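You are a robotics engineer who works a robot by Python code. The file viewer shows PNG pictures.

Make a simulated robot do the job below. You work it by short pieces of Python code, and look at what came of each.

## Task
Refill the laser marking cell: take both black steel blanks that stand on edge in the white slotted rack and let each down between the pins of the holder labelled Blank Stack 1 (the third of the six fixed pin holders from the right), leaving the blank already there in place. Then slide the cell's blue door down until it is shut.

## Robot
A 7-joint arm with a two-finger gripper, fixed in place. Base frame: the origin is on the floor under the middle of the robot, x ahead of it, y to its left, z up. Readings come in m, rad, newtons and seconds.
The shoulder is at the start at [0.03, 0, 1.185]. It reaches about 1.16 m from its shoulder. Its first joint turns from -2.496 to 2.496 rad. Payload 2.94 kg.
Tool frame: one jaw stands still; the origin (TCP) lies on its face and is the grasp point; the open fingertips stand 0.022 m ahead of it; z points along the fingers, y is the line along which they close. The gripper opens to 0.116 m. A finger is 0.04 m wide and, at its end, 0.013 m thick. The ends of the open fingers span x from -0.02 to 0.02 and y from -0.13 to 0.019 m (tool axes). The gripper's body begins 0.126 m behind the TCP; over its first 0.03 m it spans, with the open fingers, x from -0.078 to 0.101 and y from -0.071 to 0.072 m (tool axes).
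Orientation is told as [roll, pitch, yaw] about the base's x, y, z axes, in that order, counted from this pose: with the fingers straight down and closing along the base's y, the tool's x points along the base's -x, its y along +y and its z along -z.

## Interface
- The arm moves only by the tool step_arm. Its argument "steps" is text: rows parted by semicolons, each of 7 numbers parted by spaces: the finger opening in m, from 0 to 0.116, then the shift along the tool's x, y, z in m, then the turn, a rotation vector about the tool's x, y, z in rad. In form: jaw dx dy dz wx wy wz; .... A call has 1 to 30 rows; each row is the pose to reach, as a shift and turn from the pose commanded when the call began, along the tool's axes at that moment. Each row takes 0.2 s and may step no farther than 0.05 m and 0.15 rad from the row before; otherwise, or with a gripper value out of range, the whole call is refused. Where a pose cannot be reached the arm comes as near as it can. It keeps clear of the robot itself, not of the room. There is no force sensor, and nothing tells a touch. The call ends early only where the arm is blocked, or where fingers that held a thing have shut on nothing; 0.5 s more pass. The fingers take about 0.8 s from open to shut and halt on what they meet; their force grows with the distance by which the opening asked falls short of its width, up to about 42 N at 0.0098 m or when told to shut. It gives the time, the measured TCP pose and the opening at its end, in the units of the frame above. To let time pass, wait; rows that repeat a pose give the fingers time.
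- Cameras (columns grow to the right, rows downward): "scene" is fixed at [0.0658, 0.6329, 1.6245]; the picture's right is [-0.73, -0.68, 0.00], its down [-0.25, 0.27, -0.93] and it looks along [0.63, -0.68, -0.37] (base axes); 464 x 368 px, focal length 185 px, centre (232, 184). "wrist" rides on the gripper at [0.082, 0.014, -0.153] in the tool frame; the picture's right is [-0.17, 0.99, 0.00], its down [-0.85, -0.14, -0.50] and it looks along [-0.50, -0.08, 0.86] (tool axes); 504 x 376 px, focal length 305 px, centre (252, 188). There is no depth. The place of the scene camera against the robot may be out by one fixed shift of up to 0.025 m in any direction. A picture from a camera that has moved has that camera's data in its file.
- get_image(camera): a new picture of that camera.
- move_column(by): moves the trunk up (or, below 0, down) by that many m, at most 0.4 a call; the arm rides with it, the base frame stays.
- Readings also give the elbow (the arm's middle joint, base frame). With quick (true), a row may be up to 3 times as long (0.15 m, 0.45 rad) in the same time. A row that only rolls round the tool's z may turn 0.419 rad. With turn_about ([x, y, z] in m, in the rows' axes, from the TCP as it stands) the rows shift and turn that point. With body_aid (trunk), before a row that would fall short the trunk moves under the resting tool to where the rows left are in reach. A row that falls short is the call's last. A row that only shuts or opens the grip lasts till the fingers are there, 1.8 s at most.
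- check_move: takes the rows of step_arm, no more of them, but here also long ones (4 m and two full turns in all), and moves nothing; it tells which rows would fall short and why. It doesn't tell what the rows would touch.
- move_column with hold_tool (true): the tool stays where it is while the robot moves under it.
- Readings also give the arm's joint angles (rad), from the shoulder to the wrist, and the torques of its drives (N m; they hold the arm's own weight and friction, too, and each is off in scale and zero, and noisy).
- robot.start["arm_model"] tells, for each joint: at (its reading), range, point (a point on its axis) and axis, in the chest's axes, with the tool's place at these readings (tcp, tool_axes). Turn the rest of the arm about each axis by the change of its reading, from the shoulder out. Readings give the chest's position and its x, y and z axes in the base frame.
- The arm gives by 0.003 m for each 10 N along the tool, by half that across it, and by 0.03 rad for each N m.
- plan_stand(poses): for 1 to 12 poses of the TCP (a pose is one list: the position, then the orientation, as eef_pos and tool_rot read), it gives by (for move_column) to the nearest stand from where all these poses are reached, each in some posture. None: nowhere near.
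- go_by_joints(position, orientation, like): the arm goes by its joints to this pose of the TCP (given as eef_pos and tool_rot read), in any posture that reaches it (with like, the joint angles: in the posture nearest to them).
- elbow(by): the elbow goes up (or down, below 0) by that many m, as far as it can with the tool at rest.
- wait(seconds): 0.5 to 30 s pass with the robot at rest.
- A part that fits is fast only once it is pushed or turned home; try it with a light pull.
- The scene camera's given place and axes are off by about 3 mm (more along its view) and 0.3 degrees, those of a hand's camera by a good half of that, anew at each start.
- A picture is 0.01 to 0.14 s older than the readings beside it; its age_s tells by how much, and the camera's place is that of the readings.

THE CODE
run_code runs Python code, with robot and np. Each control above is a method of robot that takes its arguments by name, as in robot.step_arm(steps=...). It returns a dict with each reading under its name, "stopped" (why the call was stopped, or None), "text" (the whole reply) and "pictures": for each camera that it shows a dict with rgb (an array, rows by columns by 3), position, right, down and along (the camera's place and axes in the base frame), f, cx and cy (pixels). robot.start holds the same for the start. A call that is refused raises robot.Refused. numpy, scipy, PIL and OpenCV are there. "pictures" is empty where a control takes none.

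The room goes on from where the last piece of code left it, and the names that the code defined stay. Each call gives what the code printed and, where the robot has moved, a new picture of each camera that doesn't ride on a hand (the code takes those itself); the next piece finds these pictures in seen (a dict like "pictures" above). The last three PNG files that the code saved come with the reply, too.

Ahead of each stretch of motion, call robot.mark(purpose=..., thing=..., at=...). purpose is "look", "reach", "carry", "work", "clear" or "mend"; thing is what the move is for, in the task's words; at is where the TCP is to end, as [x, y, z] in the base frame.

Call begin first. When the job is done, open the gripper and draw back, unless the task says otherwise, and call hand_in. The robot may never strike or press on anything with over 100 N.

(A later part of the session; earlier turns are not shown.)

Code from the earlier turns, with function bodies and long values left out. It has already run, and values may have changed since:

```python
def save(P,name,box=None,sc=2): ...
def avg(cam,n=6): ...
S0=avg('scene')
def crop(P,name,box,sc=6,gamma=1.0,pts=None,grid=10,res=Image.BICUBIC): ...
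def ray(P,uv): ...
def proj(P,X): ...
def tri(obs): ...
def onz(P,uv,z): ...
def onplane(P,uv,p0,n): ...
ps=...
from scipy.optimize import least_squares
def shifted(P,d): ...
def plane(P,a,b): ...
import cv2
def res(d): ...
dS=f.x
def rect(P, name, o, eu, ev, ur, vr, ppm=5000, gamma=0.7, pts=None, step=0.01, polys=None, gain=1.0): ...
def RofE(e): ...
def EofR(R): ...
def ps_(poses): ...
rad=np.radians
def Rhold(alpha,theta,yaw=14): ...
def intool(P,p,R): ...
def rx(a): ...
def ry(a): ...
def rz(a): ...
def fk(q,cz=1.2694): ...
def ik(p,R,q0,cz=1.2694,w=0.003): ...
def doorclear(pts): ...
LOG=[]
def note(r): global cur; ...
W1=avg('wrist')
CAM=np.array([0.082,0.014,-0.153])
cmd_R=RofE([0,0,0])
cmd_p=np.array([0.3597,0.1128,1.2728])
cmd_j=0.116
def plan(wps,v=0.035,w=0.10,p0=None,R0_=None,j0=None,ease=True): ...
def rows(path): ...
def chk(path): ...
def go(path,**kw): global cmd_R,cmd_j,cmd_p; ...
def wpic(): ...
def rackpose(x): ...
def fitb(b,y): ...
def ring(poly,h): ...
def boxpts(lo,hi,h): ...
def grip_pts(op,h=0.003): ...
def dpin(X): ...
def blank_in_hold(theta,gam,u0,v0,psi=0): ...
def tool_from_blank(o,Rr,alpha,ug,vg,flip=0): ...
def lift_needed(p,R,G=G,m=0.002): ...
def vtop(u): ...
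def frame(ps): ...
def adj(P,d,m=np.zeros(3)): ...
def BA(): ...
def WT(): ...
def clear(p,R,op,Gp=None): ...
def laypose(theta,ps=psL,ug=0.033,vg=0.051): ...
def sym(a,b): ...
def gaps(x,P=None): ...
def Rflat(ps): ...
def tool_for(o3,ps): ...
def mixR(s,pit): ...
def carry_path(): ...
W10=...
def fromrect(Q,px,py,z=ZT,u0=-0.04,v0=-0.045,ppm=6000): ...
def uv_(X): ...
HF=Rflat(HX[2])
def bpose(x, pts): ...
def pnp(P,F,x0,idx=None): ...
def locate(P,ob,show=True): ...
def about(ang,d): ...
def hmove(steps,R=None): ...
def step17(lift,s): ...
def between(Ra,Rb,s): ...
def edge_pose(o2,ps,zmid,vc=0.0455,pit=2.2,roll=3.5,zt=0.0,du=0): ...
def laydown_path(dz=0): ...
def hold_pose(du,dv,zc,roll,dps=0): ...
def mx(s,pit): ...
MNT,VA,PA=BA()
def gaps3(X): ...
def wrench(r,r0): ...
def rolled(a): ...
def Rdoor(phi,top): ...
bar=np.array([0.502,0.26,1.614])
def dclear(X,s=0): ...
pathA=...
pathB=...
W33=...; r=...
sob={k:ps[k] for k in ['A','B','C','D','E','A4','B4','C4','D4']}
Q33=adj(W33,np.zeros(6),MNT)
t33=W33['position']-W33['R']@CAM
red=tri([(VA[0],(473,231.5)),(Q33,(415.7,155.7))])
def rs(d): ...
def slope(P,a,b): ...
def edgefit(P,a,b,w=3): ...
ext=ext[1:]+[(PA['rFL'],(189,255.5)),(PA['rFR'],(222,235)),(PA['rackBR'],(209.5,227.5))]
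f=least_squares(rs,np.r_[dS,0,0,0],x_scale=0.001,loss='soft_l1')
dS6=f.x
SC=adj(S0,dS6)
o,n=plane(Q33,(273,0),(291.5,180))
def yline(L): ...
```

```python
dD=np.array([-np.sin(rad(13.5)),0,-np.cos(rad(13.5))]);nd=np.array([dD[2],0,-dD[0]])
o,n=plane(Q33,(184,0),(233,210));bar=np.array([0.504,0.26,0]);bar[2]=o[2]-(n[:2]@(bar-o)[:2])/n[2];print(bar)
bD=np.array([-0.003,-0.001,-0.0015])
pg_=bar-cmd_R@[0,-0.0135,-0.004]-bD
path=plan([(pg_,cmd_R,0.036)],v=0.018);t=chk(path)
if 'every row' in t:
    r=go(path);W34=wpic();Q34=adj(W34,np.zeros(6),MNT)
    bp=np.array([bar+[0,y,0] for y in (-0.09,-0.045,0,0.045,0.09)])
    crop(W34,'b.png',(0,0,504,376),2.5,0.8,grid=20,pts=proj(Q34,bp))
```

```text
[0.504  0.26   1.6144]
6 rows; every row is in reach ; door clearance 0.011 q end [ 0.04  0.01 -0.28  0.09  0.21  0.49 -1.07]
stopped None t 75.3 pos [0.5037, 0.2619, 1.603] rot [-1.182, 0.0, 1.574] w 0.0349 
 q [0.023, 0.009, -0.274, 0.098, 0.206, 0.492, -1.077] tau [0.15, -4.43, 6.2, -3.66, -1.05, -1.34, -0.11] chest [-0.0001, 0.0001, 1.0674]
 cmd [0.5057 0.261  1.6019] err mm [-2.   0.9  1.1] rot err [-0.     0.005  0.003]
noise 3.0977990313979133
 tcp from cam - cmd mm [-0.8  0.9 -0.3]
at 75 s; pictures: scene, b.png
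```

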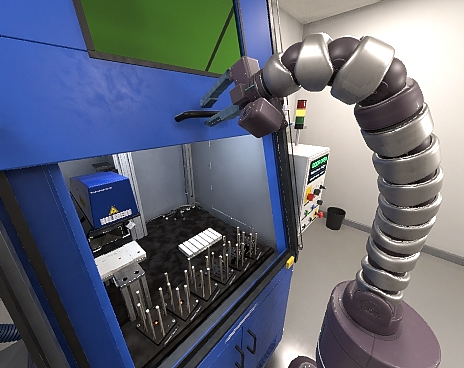

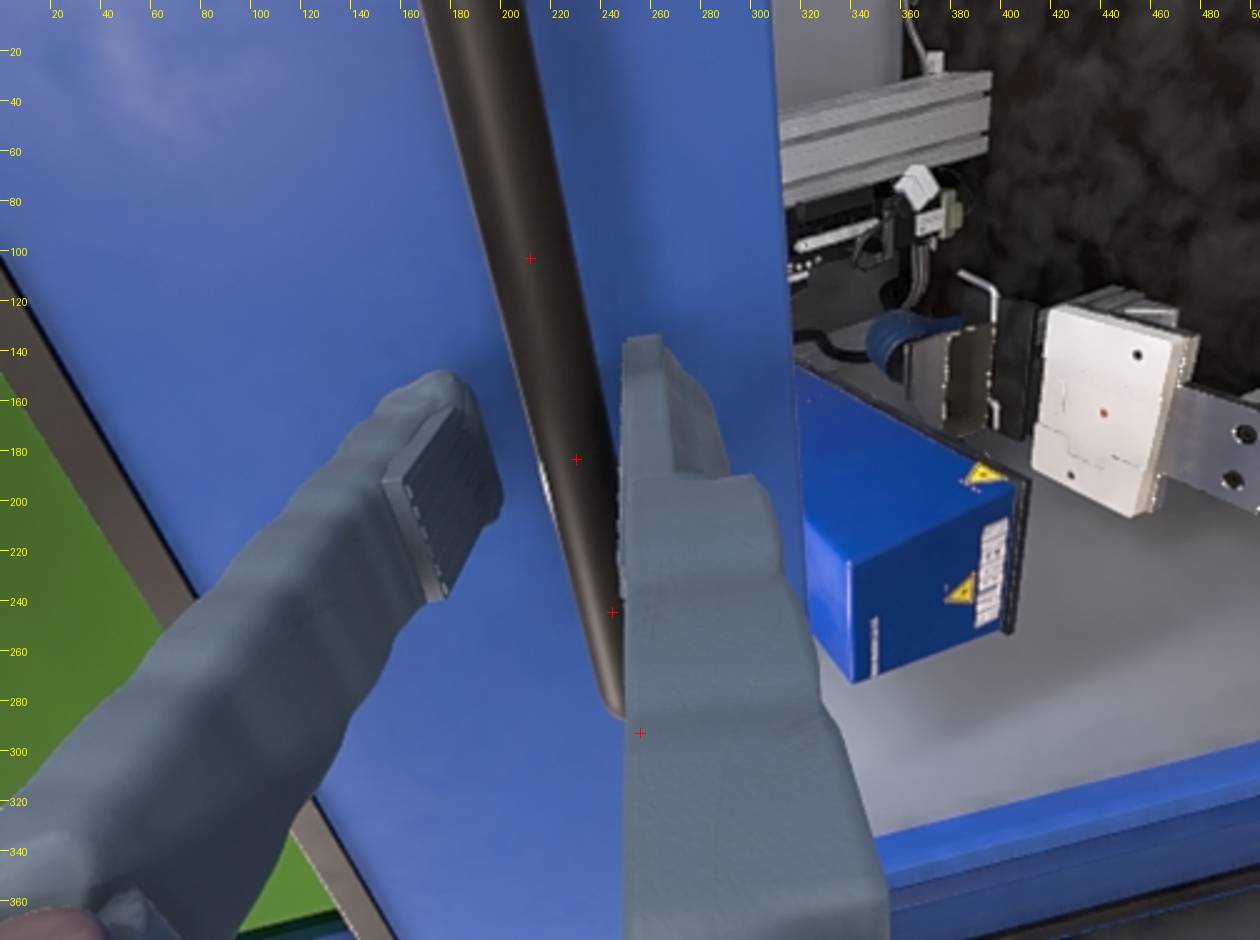

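```python
E_=[(Q33,(173,10),(219,190),-1),(Q33,(199,10),(238.5,190),1),(Q34,(170.5,10),(218,190),-1),(Q34,(212.5,10),(242,160),1)]
A=[];b=[]
for P,a,c,sg in E_:
    a,c=edgefit(P,a,c,3)
    for uv in (a,c):
        o,d=ray(P,uv);n=np.array([d[2],-d[0]]);n/=np.linalg.norm(n);A.append([*n,sg]);b.append(n@o[[0,2]])
x=np.linalg.lstsq(np.array(A),np.array(b),rcond=None)[0];print(x,(np.array(A)@x-b).round(4))
print('door edge',yline([(Q33,(274,8),(286,120)),(Q34,(308.5,8),(317,130))]),'window',tri([(Q33,(164,326)),(SC,(90.3,57.2))])[0],yline([(Q33,(10,44),(80,180)),(Q34,(10,168),(55,236))]))
t34=W34['position']-W34['R']@CAM
bar=np.array([x[0],0.261,x[1]]);print('bar in tool',W34['R'].T@(bar-t34))
for s in np.linspace(0,0.66,12):
    ok=[];q=cur['joint angles']
    for phi in range(75,15,-3):
        q,e=ik(bar+dD*s+Rdoor(phi,0)@[0,0.008,0.005],Rdoor(phi,0),q,1.068,w=0.001)
        if e<3e-4: ok.append(phi)
    print(round(s,2),min(ok),max(ok))
```

```text
[0.492  1.6167 0.0076] [ 0.0003 -0.     -0.0001  0.0002 -0.0001 -0.0002 -0.     -0.0001]
door edge (array([0.5401, 1.5359]), array([ 0.0002, -0.0003,  0.0002, -0.0002])) window [0.5845 0.5106 1.7237] (array([0.5892, 1.7362]), array([ 0.0001, -0.0001, -0.    ,  0.    ]))
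bar in tool [ 0.0008 -0.0091 -0.0176]
0.0 63 75
0.06 51 75
0.12 42 75
0.18 30 75
0.24 21 75
0.3 18 75
0.36 18 75
0.42 18 69
0.48 18 60
0.54 18 48
0.6 18 39
0.66 18 30
at 75 s; pictures: none, as the robot has not moved
```

```python
bt=np.array([0,-0.0078,-0.013])
p0=cmd_p+cmd_R@[0,-0.002,0];barc=p0+cmd_R@bt;print(barc)
def door_pose(s,dn=0):
    R=Rdoor(68-40*min(s/0.655,1),0);return barc+dD*s+nd*dn-R@bt,R,0.005
r0=LOG[-1]
robot.mark(purpose='work',thing="the cell's blue door, slid down by its handle",at=door_pose(0.657)[0].tolist())
path=[(p0,cmd_R,0.024),(p0,cmd_R,0.005)]+[door_pose(s) for s in (0.003,0.009,0.018,0.03,0.04)]
r=go(path);W35=wpic()
def force(r,r0):
    w=wrench(r,r0);f=HF@w[0];g=HF@w[2];return 'up the slide %.1f/%.1f N, out of door %.1f/%.1f N'%(-f@dD,-g@dD,f@nd,g@nd),HF@w[1]
print(force(r,r0))
crop(W35,'b.png',(0,0,504,376),2.5,0.8,grid=20)
```

```text
[0.4973 0.261  1.6159]
stopped None t 77.2 pos [0.497, 0.2618, 1.5681] rot [-1.154, 0.001, 1.574] w 0.0154 
 q [-0.035, -0.026, -0.291, 0.169, 0.243, 0.447, -1.094] tau [0.97, -1.11, 4.61, 11.82, -0.66, 13.51, 0.18] chest [0.0015, 0.0016, 1.0695]
 cmd [0.4965 0.261  1.5645] err mm [0.5 0.8 3.6] rot err [-0.001 -0.01   0.003]
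noise 1.7815865460212807
 tcp from cam - cmd mm [0.3 1.4 1.6]
('up the slide 6.0/13.4 N, out of door -6.5/-7.7 N', array([ 0.307 , -2.4152,  1.412 ]))
at 77 s; pictures: scene, b.png
```

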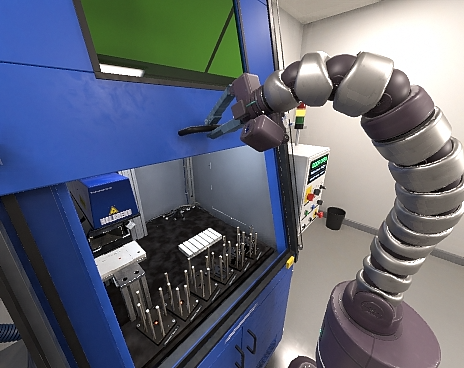

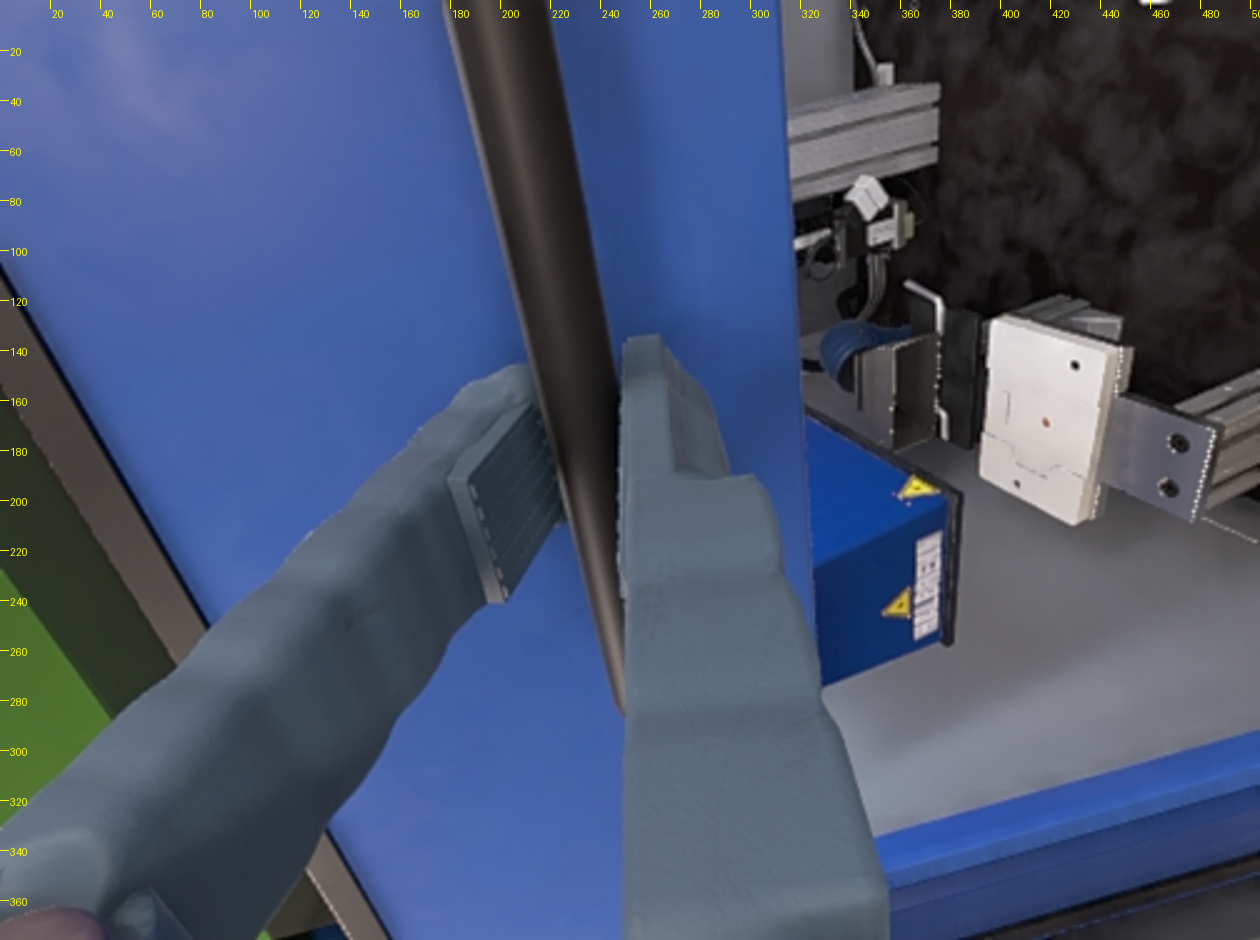

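```python
barc2=barc+Rdoor(66,0)[:,2]*0.007
def door_pose(s,dn=0):
    k=min(s/0.655,1);R=Rdoor(68-40*k,0);return barc2+dD*s+nd*dn-R@np.array([0,-0.008,-0.006-0.003*k]),R,0.005
inc=np.r_[0.3,0.6,np.ones(19),0.7,0.4,0.2];ss=0.04+np.cumsum(inc)/inc.sum()*(0.628-0.04)
path=[door_pose(s) for s in ss];t=chk(path+[door_pose(0.645),door_pose(0.668)])
if 'every row' in t:
    r=go(path);W36=wpic();S36=adj(avg('scene'),dS6)
    crop(W36,'b.png',(0,0,504,376),2.5,0.8,grid=20);crop(S36,'c.png',(150,130,350,368),5,0.7)
```

```text
26 rows; every row is in reach ; door clearance 0.04 q end [-1.04  0.07 -0.31  0.64  0.77  0.07 -1.07]
stopped None t 82.4 pos [0.3592, 0.2625, 0.9934] rot [-0.521, 0.003, 1.573] w 0.012 
 q [-1.007, 0.035, -0.36, 0.621, 0.712, 0.122, -1.045] tau [-7.07, 0.74, 8.62, 5.89, 0.78, 18.7, -0.1] chest [0.0025, 0.0003, 1.0685]
 cmd [0.3545 0.261  0.9907] err mm [4.7 1.5 2.7] rot err [-0.003 -0.004  0.002]
noise 6.538846586392201
 tcp from cam - cmd mm [5.1 1.1 2. ]
noise 1.134485740255242
at 82 s; pictures: scene, b.png, c.png
```

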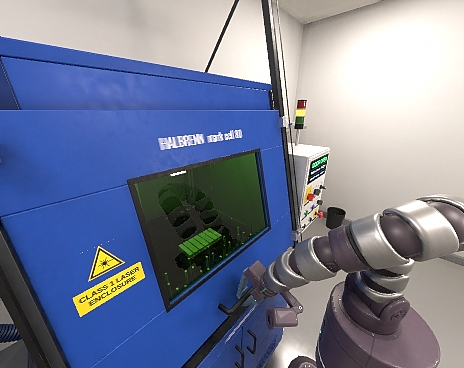

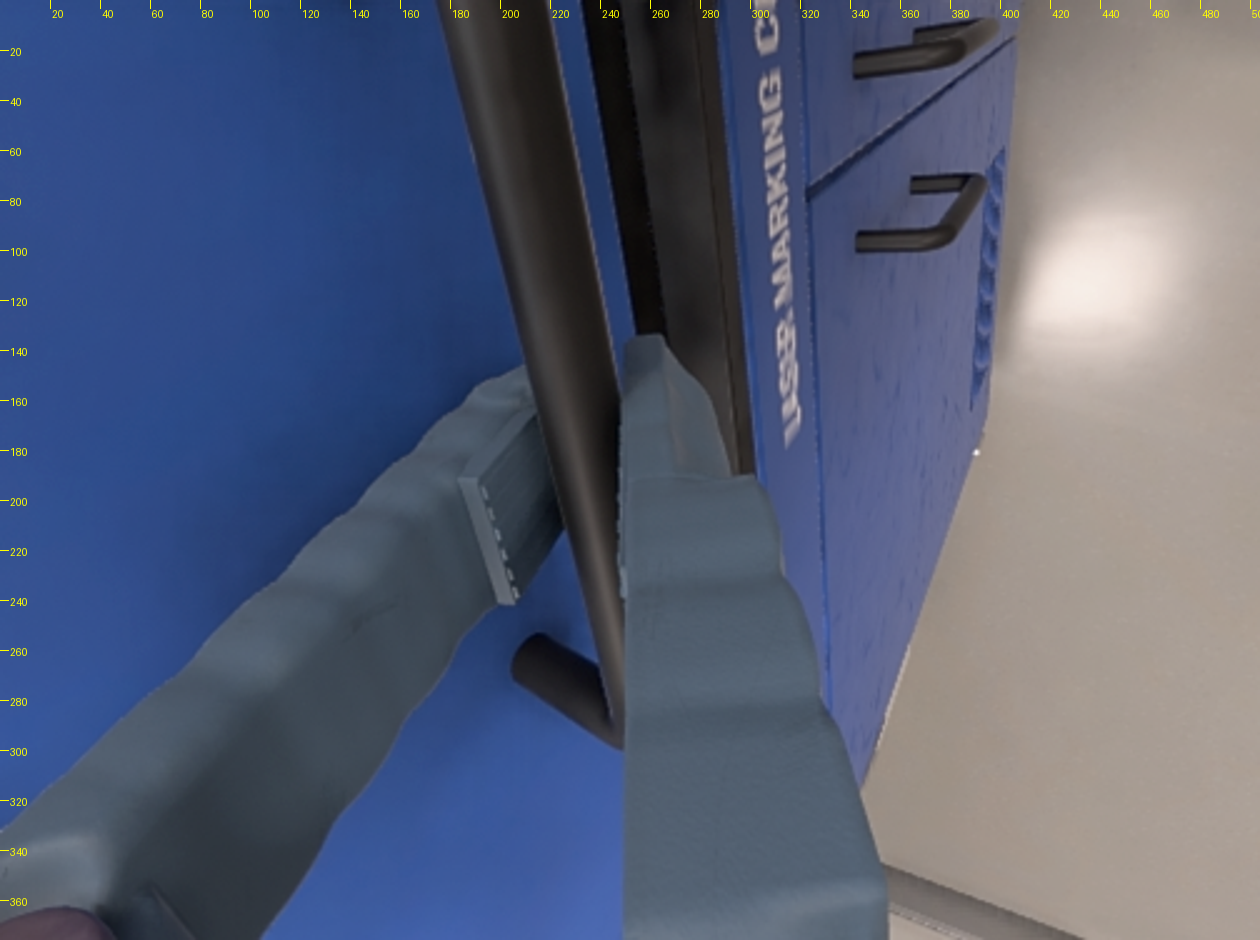

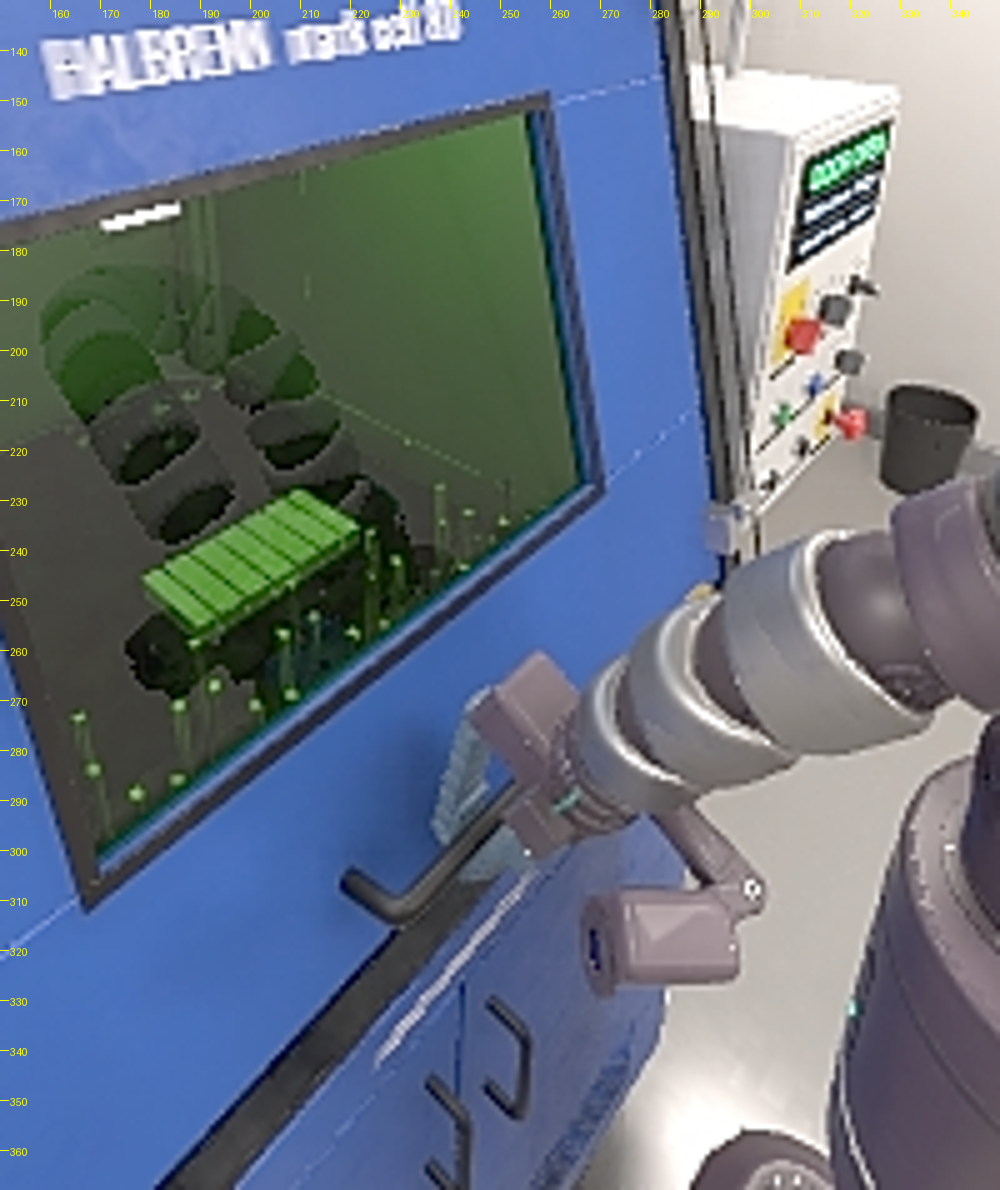

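```python
def gap(P,a,b):
    a,b=edgefit(P,a,b,3);return [onplane(P,uv,(0.5395,0,1.5365),nd) for uv in (a,b)]
Q36=adj(W36,np.zeros(6),MNT)
print('door edge',gap(Q36,(234,8),(253,122)),gap(S36,(184,365),(225,320)))
print('sill front edge',yline([(Q36,(277,8),(289,125)),(VA[1],(150,100),(240,84)),(VA[10],(378,10),(322,228))]))
print('sill by plane',gap(Q36,(277,8),(289,125)))
print(W36['R'].T@(np.array([0.504,0.261,1.6145])+dD*0.62-W36['p']))
```

```text
door edge [array([0.3934, 0.1773, 0.9281]), array([0.3934, 0.2532, 0.9279])] [array([0.3938, 0.51  , 0.9298]), array([0.3935, 0.338 , 0.9283])]
sill front edge (array([0.3828, 0.8848]), array([ 0.0007,  0.0008, -0.0007, -0.0011,  0.0004,  0.0002]))
sill by plane [array([0.3832, 0.1819, 0.8855]), array([0.3832, 0.2711, 0.8856])]
[ 0.0016 -0.0091 -0.0158]
at 82 s; pictures: none, as the robot has not moved
```

```python
print(cmd_p, cmd_j, dD, nd)
print(LOG[-1]['text'])
W=wpic(); S=avg('scene')
from PIL import Image
Image.fromarray(np.clip(W['rgb'],0,255).astype(np.uint8)).resize((1008,752),Image.LANCZOS).save('w.png')
Image.fromarray(np.clip(S['rgb'],0,255).astype(np.uint8)).resize((1160,920),Image.LANCZOS).save('s.png')
```

```text
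[0.3545 0.261  0.9907] 0.005 [-0.2334  0.     -0.9724] [-0.9724  0.      0.2334]
time: 82.4
eef_pos: [0.3592, 0.2625, 0.9934]
tool_rot: [-0.521, 0.003, 1.573]
gripper_width: 0.012
joint angles: [-1.007, 0.035, -0.36, 0.621, 0.712, 0.122, -1.045]
joint torques: [-7.07, 0.74, 8.62, 5.89, 0.78, 18.7, -0.1]
elbow: [0.0479, 0.2252, 1.4128]
joints allow a turn about the tool's z of: [4.363, -3.491]
trunk travel left (down, up): [-0.164, 0.326]
chest position: [0.0025, 0.0003, 1.0685]
chest axes: [[1.0, -0.0002, -0.0023], [0.0002, 1.0, -0.0008], [0.0023, 0.0008, 1.0]]
noise 3.3638494975714597
 tcp from cam - cmd mm [5.1 1.1 2. ]
noise 1.1316554759262272
at 82 s; pictures: w.png, s.png
```

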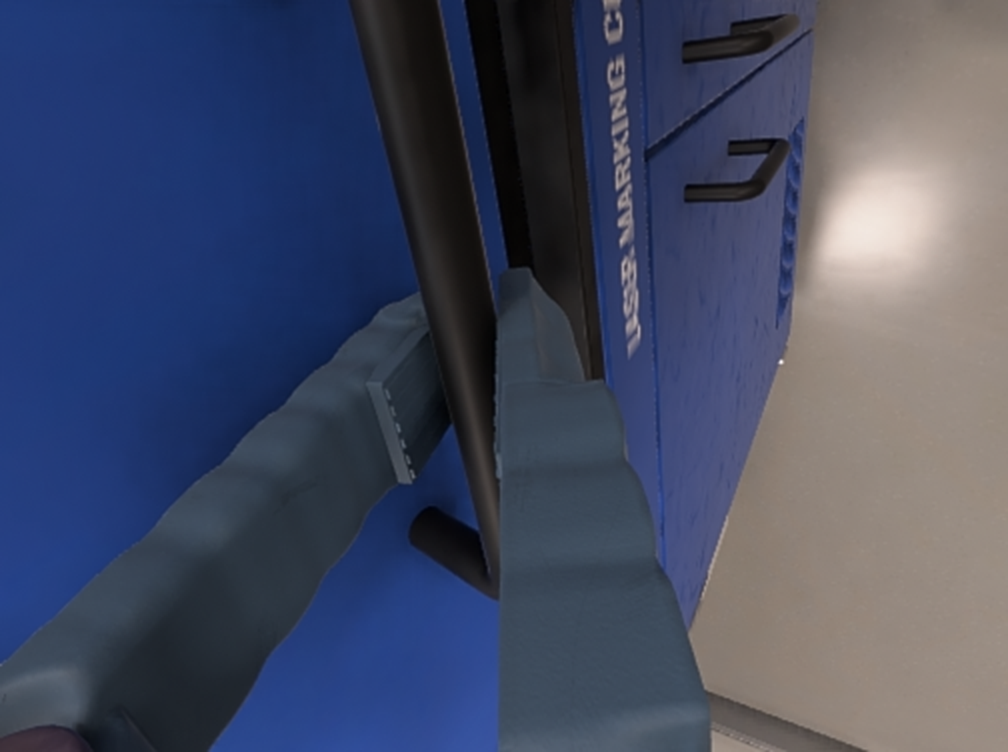

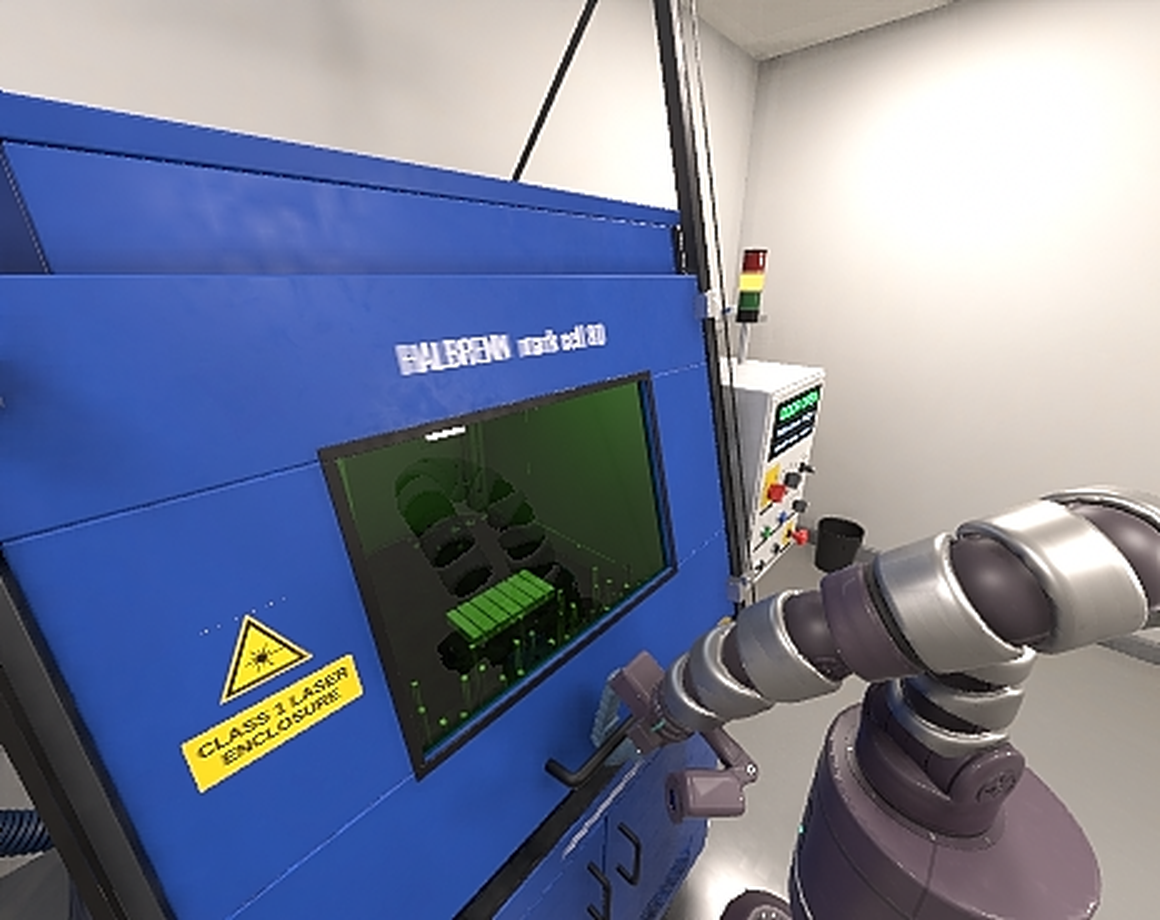

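```python
rprev=LOG[-1]
path=[door_pose(s,dn=dn) for s,dn in ((0.634,-0.001),(0.642,-0.002),(0.649,-0.0025),(0.654,-0.0025),(0.658,-0.0025),(0.661,-0.0025))]
t=chk(path)
if 'short' not in t:
    robot.mark(purpose='work',thing='blue door',at=[float(x) for x in path[-1][0]])
    r=go(path)
    print(r['text'])
    print(force(r,rprev))
    e=np.array(r['eef_pos'])-cmd_p; print('err along slide',e@dD,'normal',e@nd, 'moved', (np.array(r['eef_pos'])-np.array(rprev['eef_pos']))@dD)
    W=wpic(); S=avg('scene')
    Image.fromarray(np.clip(W['rgb'],0,255).astype(np.uint8)).resize((1008,752),Image.LANCZOS).save('w.png')
    Image.fromarray(np.clip(S['rgb'],0,255).astype(np.uint8)).resize((1160,920),Image.LANCZOS).save('s.png')
```

```text
6 rows; every row is in reach ; door clearance 0.435 q end [-1.02  0.06 -0.32  0.63  0.73  0.08 -1.06]
stopped None t 84.0 pos [0.3516, 0.2616, 0.9622] rot [-0.493, 0.001, 1.575] w 0.012 
 q [-1.026, 0.058, -0.314, 0.635, 0.703, 0.082, -1.035] tau [-2.67, 3.84, 6.11, 8.56, 0.24, 12.97, -0.08] chest [0.0005, -0.0017, 1.0683]
 cmd [0.3489 0.261  0.958 ] err mm [2.7 0.6 4.2] rot err [-0.001 -0.004  0.004]
time: 84.0
eef_pos: [0.3516, 0.2616, 0.9622]
tool_rot: [-0.493, 0.001, 1.575]
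gripper_width: 0.012
joint angles: [-1.026, 0.058, -0.314, 0.635, 0.703, 0.082, -1.035]
joint torques: [-2.67, 3.84, 6.11, 8.56, 0.24, 12.97, -0.08]
elbow: [0.0662, 0.2362, 1.4047]
joints allow a turn about the tool's z of: [4.538, -3.491]
trunk travel left (down, up): [-0.164, 0.326]
chest position: [0.0005, -0.0017, 1.0683]
chest axes: [[1.0, 0.0, -0.0014], [0.0, 1.0, -0.0008], [0.0014, 0.0008, 1.0]]
('up the slide 2.4/2.7 N, out of door 16.3/12.7 N', array([-1.3604, -1.3949, -0.7327]))
err along slide -0.004688261913467938 normal -0.0016004457027234736 moved 0.03211212628171228
noise 2.444076953187831
 tcp from cam - cmd mm [1.6 0.9 2.5]
noise 1.1350988305448175
at 84 s; pictures: scene, w.png, s.png
```

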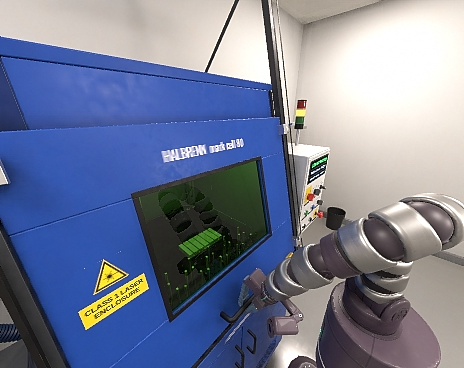

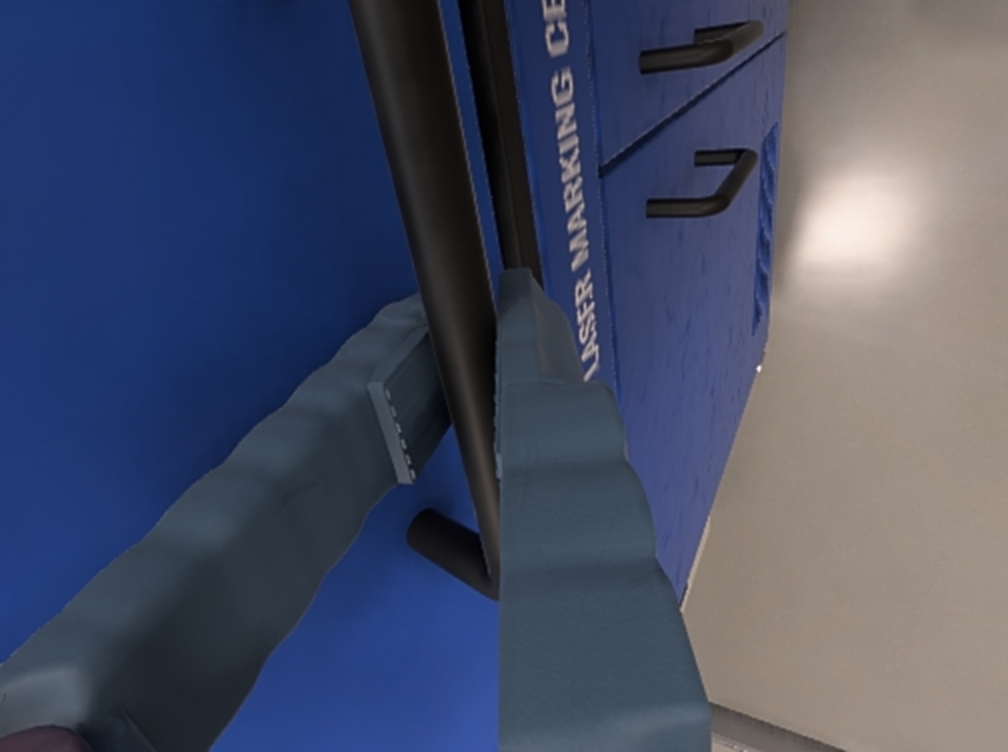

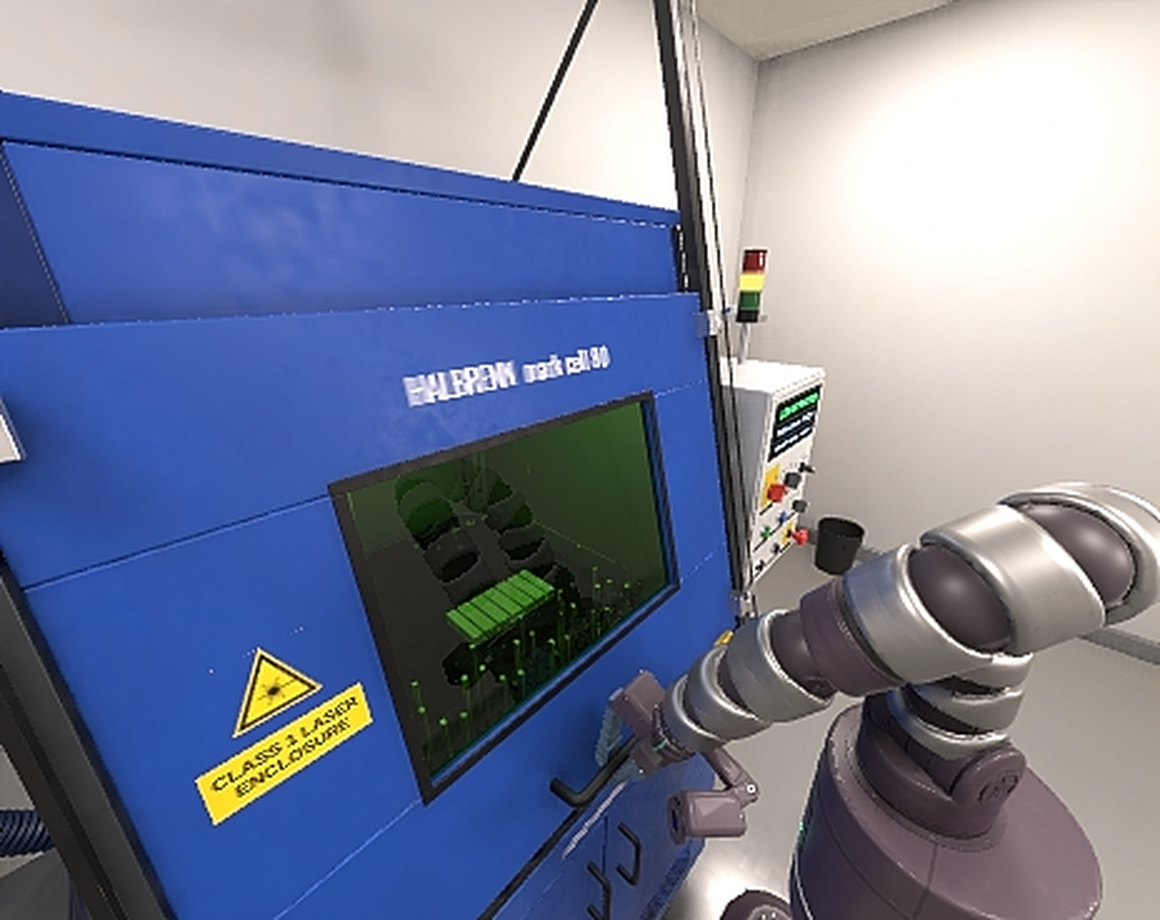

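```python
crop(S,'a.png',(298,145,338,190),sc=20,grid=0)
crop(W,'b.png',(210,0,300,140),sc=7,gamma=0.45)
crop(S,'c.png',(170,300,260,368),sc=11,gamma=0.5)
print(gap(adj(W,np.zeros(6),MNT),(231,8),(250,122)))
print(gap(adj(S,dS6),(192,365),(226,326)))
```

```text
[array([0.3855, 0.177 , 0.8952]), array([0.3855, 0.2532, 0.8949])]
[array([0.3861, 0.4864, 0.8976]), array([0.3859, 0.3362, 0.8967])]
at 84 s; pictures: a.png, b.png, c.png
```

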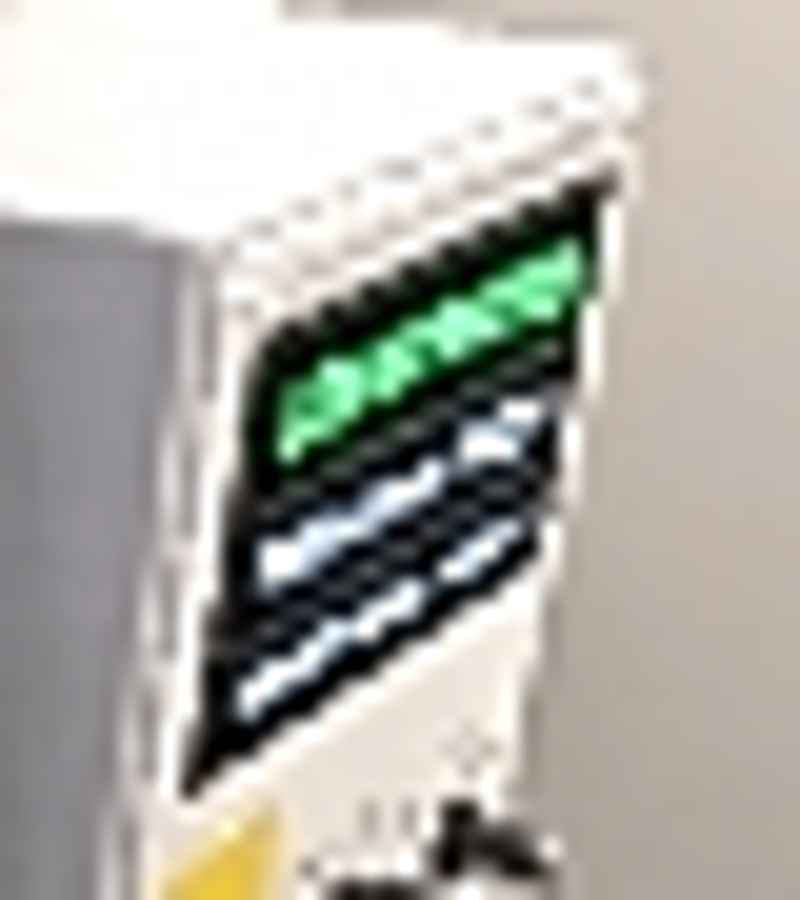

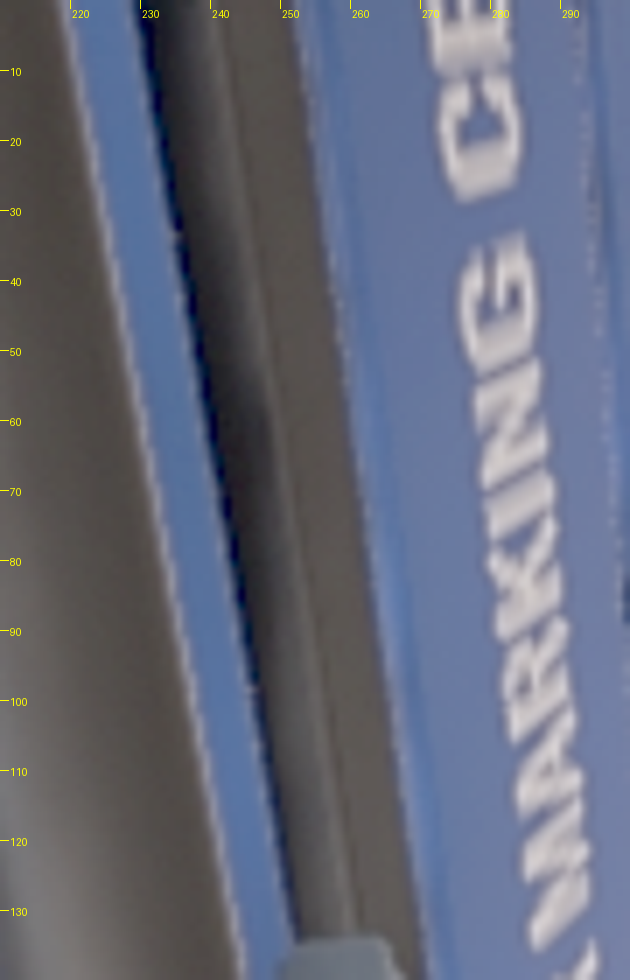

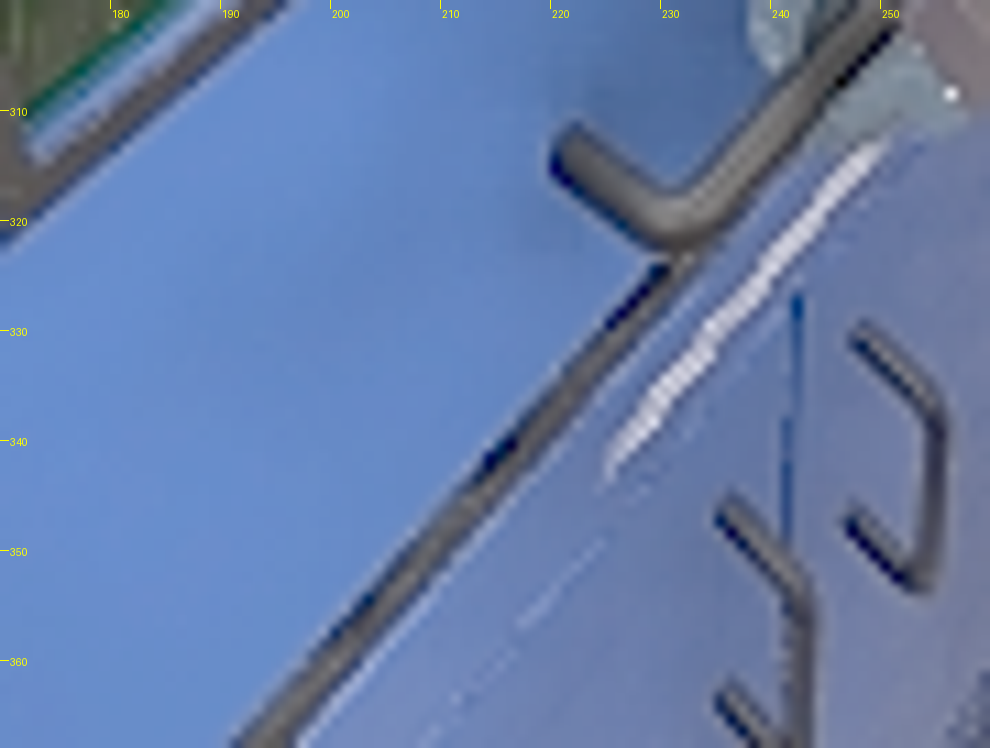

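```python
rprev=LOG[-1]; Wprev=W; Sprev=S
path=[door_pose(s,dn=-0.0025) for s in (0.6635,0.666)]
t=chk(path)
if 'short' not in t:
    robot.mark(purpose='work',thing='blue door',at=[float(x) for x in path[-1][0]])
    r=go(path)
    print(force(r,rprev))
    e=np.array(r['eef_pos'])-cmd_p; print('err along slide',e@dD,'normal',e@nd, 'moved', (np.array(r['eef_pos'])-np.array(rprev['eef_pos']))@dD)
    W=wpic(); S=avg('scene')
    print(gap(adj(W,np.zeros(6),MNT),(231,8),(250,122)))
    print(gap(adj(S,dS6),(192,365),(226,326)))
    for P in (Sprev,S): print('top edge',gap(adj(P,dS6),(40,130),(200,121)))
    crop(W,'b.png',(210,0,300,140),sc=7,gamma=0.45)
    crop(S,'a.png',(298,145,338,190),sc=20,grid=0)
```

```text
2 rows; every row is in reach ; door clearance 0.446 q end [-1.02  0.07 -0.31  0.64  0.71  0.07 -1.03]
stopped None t 84.7 pos [0.3515, 0.2624, 0.9595] rot [-0.491, 0.002, 1.577] w 0.012 
 q [-1.025, 0.059, -0.312, 0.635, 0.7, 0.08, -1.033] tau [-6.19, 11.34, 9.27, 17.09, 0.57, 20.53, 0.0] chest [0.0009, -0.002, 1.0684]
 cmd [0.3478 0.261  0.9532] err mm [3.7 1.4 6.3] rot err [-0.002 -0.002  0.006]
('up the slide 8.0/5.5 N, out of door -13.8/-6.5 N', array([1.064 , 2.8239, 0.6835]))
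err along slide -0.0070395185920086294 normal -0.0021335111930946304 moved 0.0026487433214593624
noise 3.5742742481321628
 tcp from cam - cmd mm [4.8 0.2 5.8]
noise 1.1336516711228601
[array([0.3858, 0.1761, 0.8963]), array([0.3858, 0.2512, 0.8962])]
[array([0.3859, 0.4861, 0.8967]), array([0.3856, 0.3357, 0.8957])]
top edge [array([0.5535, 0.6214, 1.5947]), array([0.5536, 0.27  , 1.5952])]
top edge [array([0.5533, 0.6216, 1.5939]), array([0.5533, 0.2703, 1.5938])]
at 85 s; pictures: scene, b.png, a.png
```

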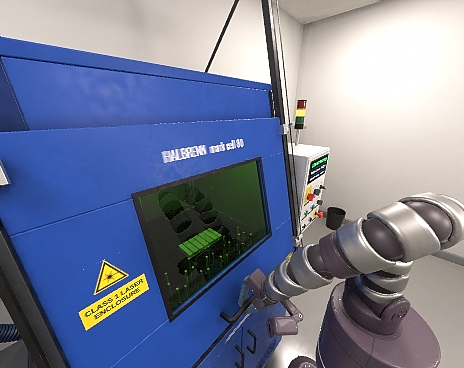

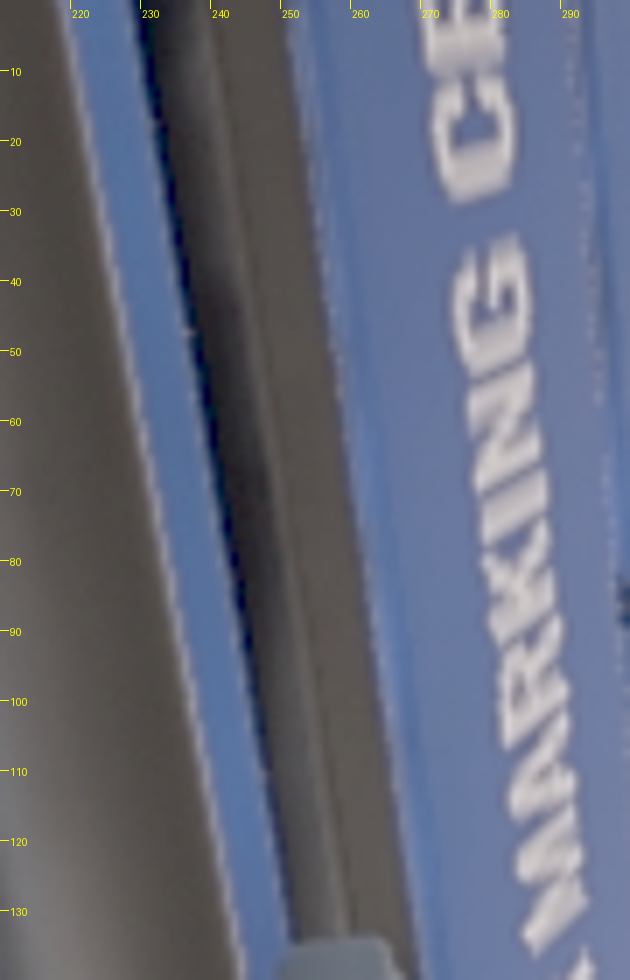

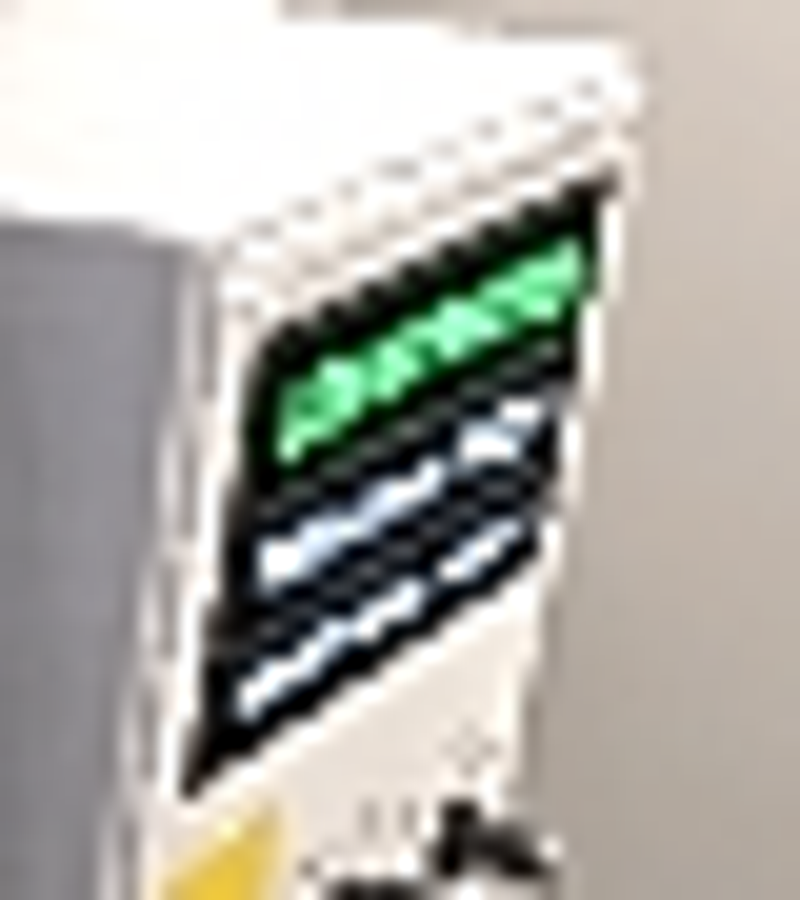

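```python
r=LOG[-1]; pm=np.array(r['eef_pos']); Rm=RofE(r['tool_rot'])
print(Rm.round(3))
barnow=bar+dD*0.659
print('bar now',barnow,'in tool (meas)',Rm.T@(barnow-pm),'in tool (cmd)',cmd_R.T@(barnow-cmd_p))
D0=np.array([0.5395,0,1.5365])
print('bar standoff',(barnow-D0)@nd)
for op in (0.012,0.016,0.024,0.03):
    G=grip_pts(op)
    for nm,(p,R) in (('meas',(pm,Rm)),('cmd',(cmd_p,cmd_R))):
        X=p+G@R.T; d=(X-D0)@nd; i=d.argmin(); print(op,nm,round(d[i],4),G[i].round(3))
Image.fromarray(np.clip(W['rgb'],0,255).astype(np.uint8)).resize((1008,752),Image.LANCZOS).save('w.png')
```

```text
[[ 0.006 -0.882  0.472]
 [-1.    -0.006  0.001]
 [ 0.002 -0.472 -0.882]]
bar now [0.3382 0.261  0.976 ] in tool (meas) [ 0.0014  0.004  -0.0208] in tool (cmd) [-0.     -0.0022 -0.0246]
bar standoff 0.06488825658112116
0.012 meas 0.0197 [ 0.014 -0.023  0.017]
0.012 cmd 0.0219 [ 0.014 -0.023  0.017]
0.016 meas 0.0159 [ 0.014 -0.027  0.018]
0.016 cmd 0.0181 [ 0.014 -0.027  0.018]
0.024 meas 0.0085 [ 0.014 -0.036  0.019]
0.024 cmd 0.0107 [ 0.014 -0.036  0.019]
0.03 meas 0.0032 [ 0.014 -0.042  0.02 ]
0.03 cmd 0.0054 [ 0.014 -0.042  0.02 ]
at 85 s; pictures: w.png
```

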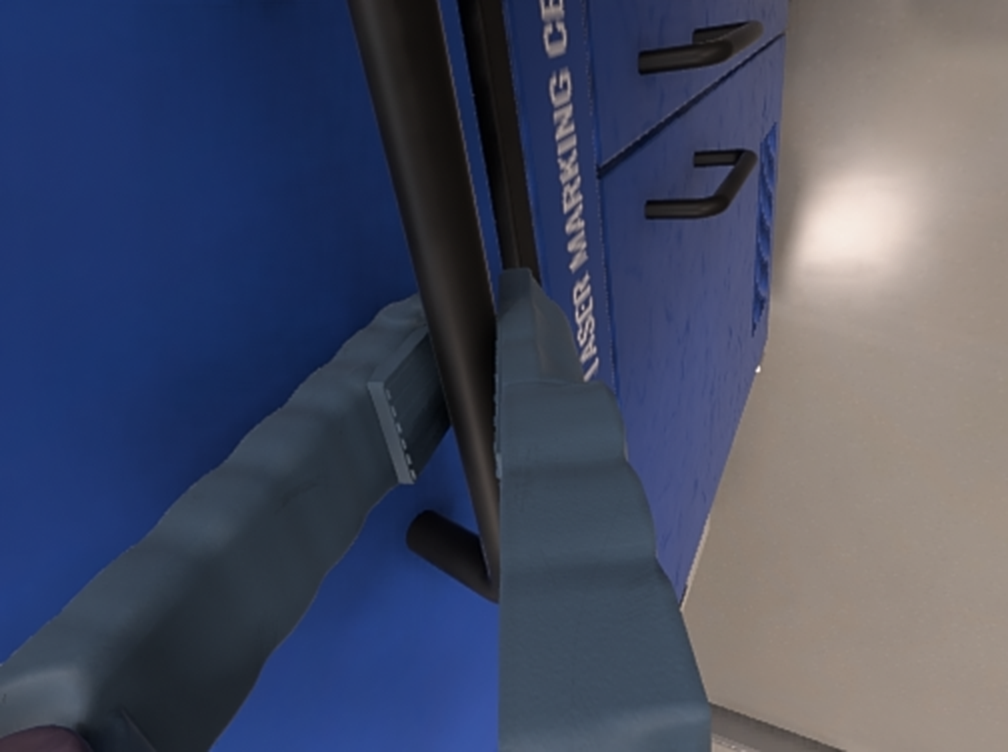

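```python
bar_t=pm+Rm@np.array([0,-0.010,-0.016])-dD*0.001
seq=[(0.024,0,0),(0.027,-0.002,-0.006),(0.033,-0.003,-0.016),(0.042,-0.003,-0.032),(0.052,-0.002,-0.055),(0.06,0.006,-0.085),(0.06,0.02,-0.113),(0.06,0.034,-0.133),(0.06,0.04,-0.14)]
path=[(cmd_p+cmd_R@np.array([0,dy,dz]),cmd_R,j) for j,dy,dz in seq]
for p,R,j in path:
    X=p+grip_pts(j)@R.T
    print(p.round(3),j,'door',round(((X-D0)@nd).min(),4),'bar',round(np.linalg.norm((X-bar_t)[:,[0,2]],axis=1).min()-0.010,4))
t=chk(path)
```

```text
[0.348 0.261 0.953] 0.024 door 0.0107 bar 0.0035
[0.347 0.261 0.959] 0.027 door 0.0105 bar 0.0049
[0.343 0.261 0.969] 0.033 door 0.0112 bar 0.0039
[0.335 0.261 0.983] 0.042 door 0.0143 bar 0.004
[0.324 0.261 1.003] 0.052 door 0.0226 bar 0.0094
[0.303 0.261 1.025] 0.06 door 0.0426 bar 0.0382
[0.277 0.261 1.044] 0.06 door 0.0717 bar 0.065
[0.255 0.261 1.055] 0.06 door 0.0954 bar 0.0818
[0.247 0.261 1.058] 0.06 door 0.1046 bar 0.0883
9 rows; every row is in reach ; door clearance 0.443 q end [-1.32 -0.05 -0.48  0.62  0.7   0.27 -0.81]
at 85 s; pictures: scene
```

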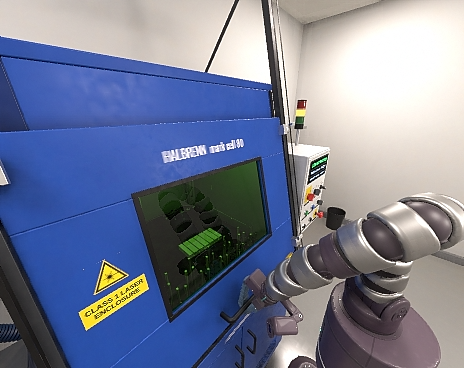

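```python
Sprev=S
robot.mark(purpose='clear',thing='blue door',at=[float(x) for x in path[-1][0]])
r=go(path)
W=wpic(); S=avg('scene')
for P in (Sprev,S): print('top edge',gap(adj(P,dS6),(40,130),(200,121)),'bottom',gap(adj(P,dS6),(192,365),(226,326)))
Image.fromarray(np.clip(W['rgb'],0,255).astype(np.uint8)).resize((1008,752),Image.LANCZOS).save('w.png')
Image.fromarray(np.clip(S['rgb'],0,255).astype(np.uint8)).resize((1160,920),Image.LANCZOS).save('s.png')
crop(S,'a.png',(298,145,338,190),sc=20,grid=0)
```

```text
stopped None t 87.9 pos [0.2452, 0.262, 1.0595] rot [-0.489, 0.003, 1.571] w 0.0596 
 q [-1.33, -0.047, -0.506, 0.616, 0.749, 0.283, -0.84] tau [0.95, -6.06, 1.23, -2.03, -0.61, -0.55, -0.11] chest [-0.0001, 0.0008, 1.0708]
 cmd [0.2467 0.261  1.058 ] err mm [-1.5  1.   1.5] rot err [-0.003 -0.     0.   ]
noise 2.082528132502286
 tcp from cam - cmd mm [-0.3 -0.3  0.6]
noise 1.1311297178012587
top edge [array([0.5533, 0.6216, 1.5939]), array([0.5533, 0.2703, 1.5938])] bottom [array([0.3859, 0.4861, 0.8967]), array([0.3856, 0.3357, 0.8957])]
top edge [array([0.5533, 0.6216, 1.5939]), array([0.5533, 0.2703, 1.5939])] bottom [array([0.3859, 0.4861, 0.8967]), array([0.3857, 0.3357, 0.8957])]
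at 88 s; pictures: scene, w.png, s.png, a.png
```

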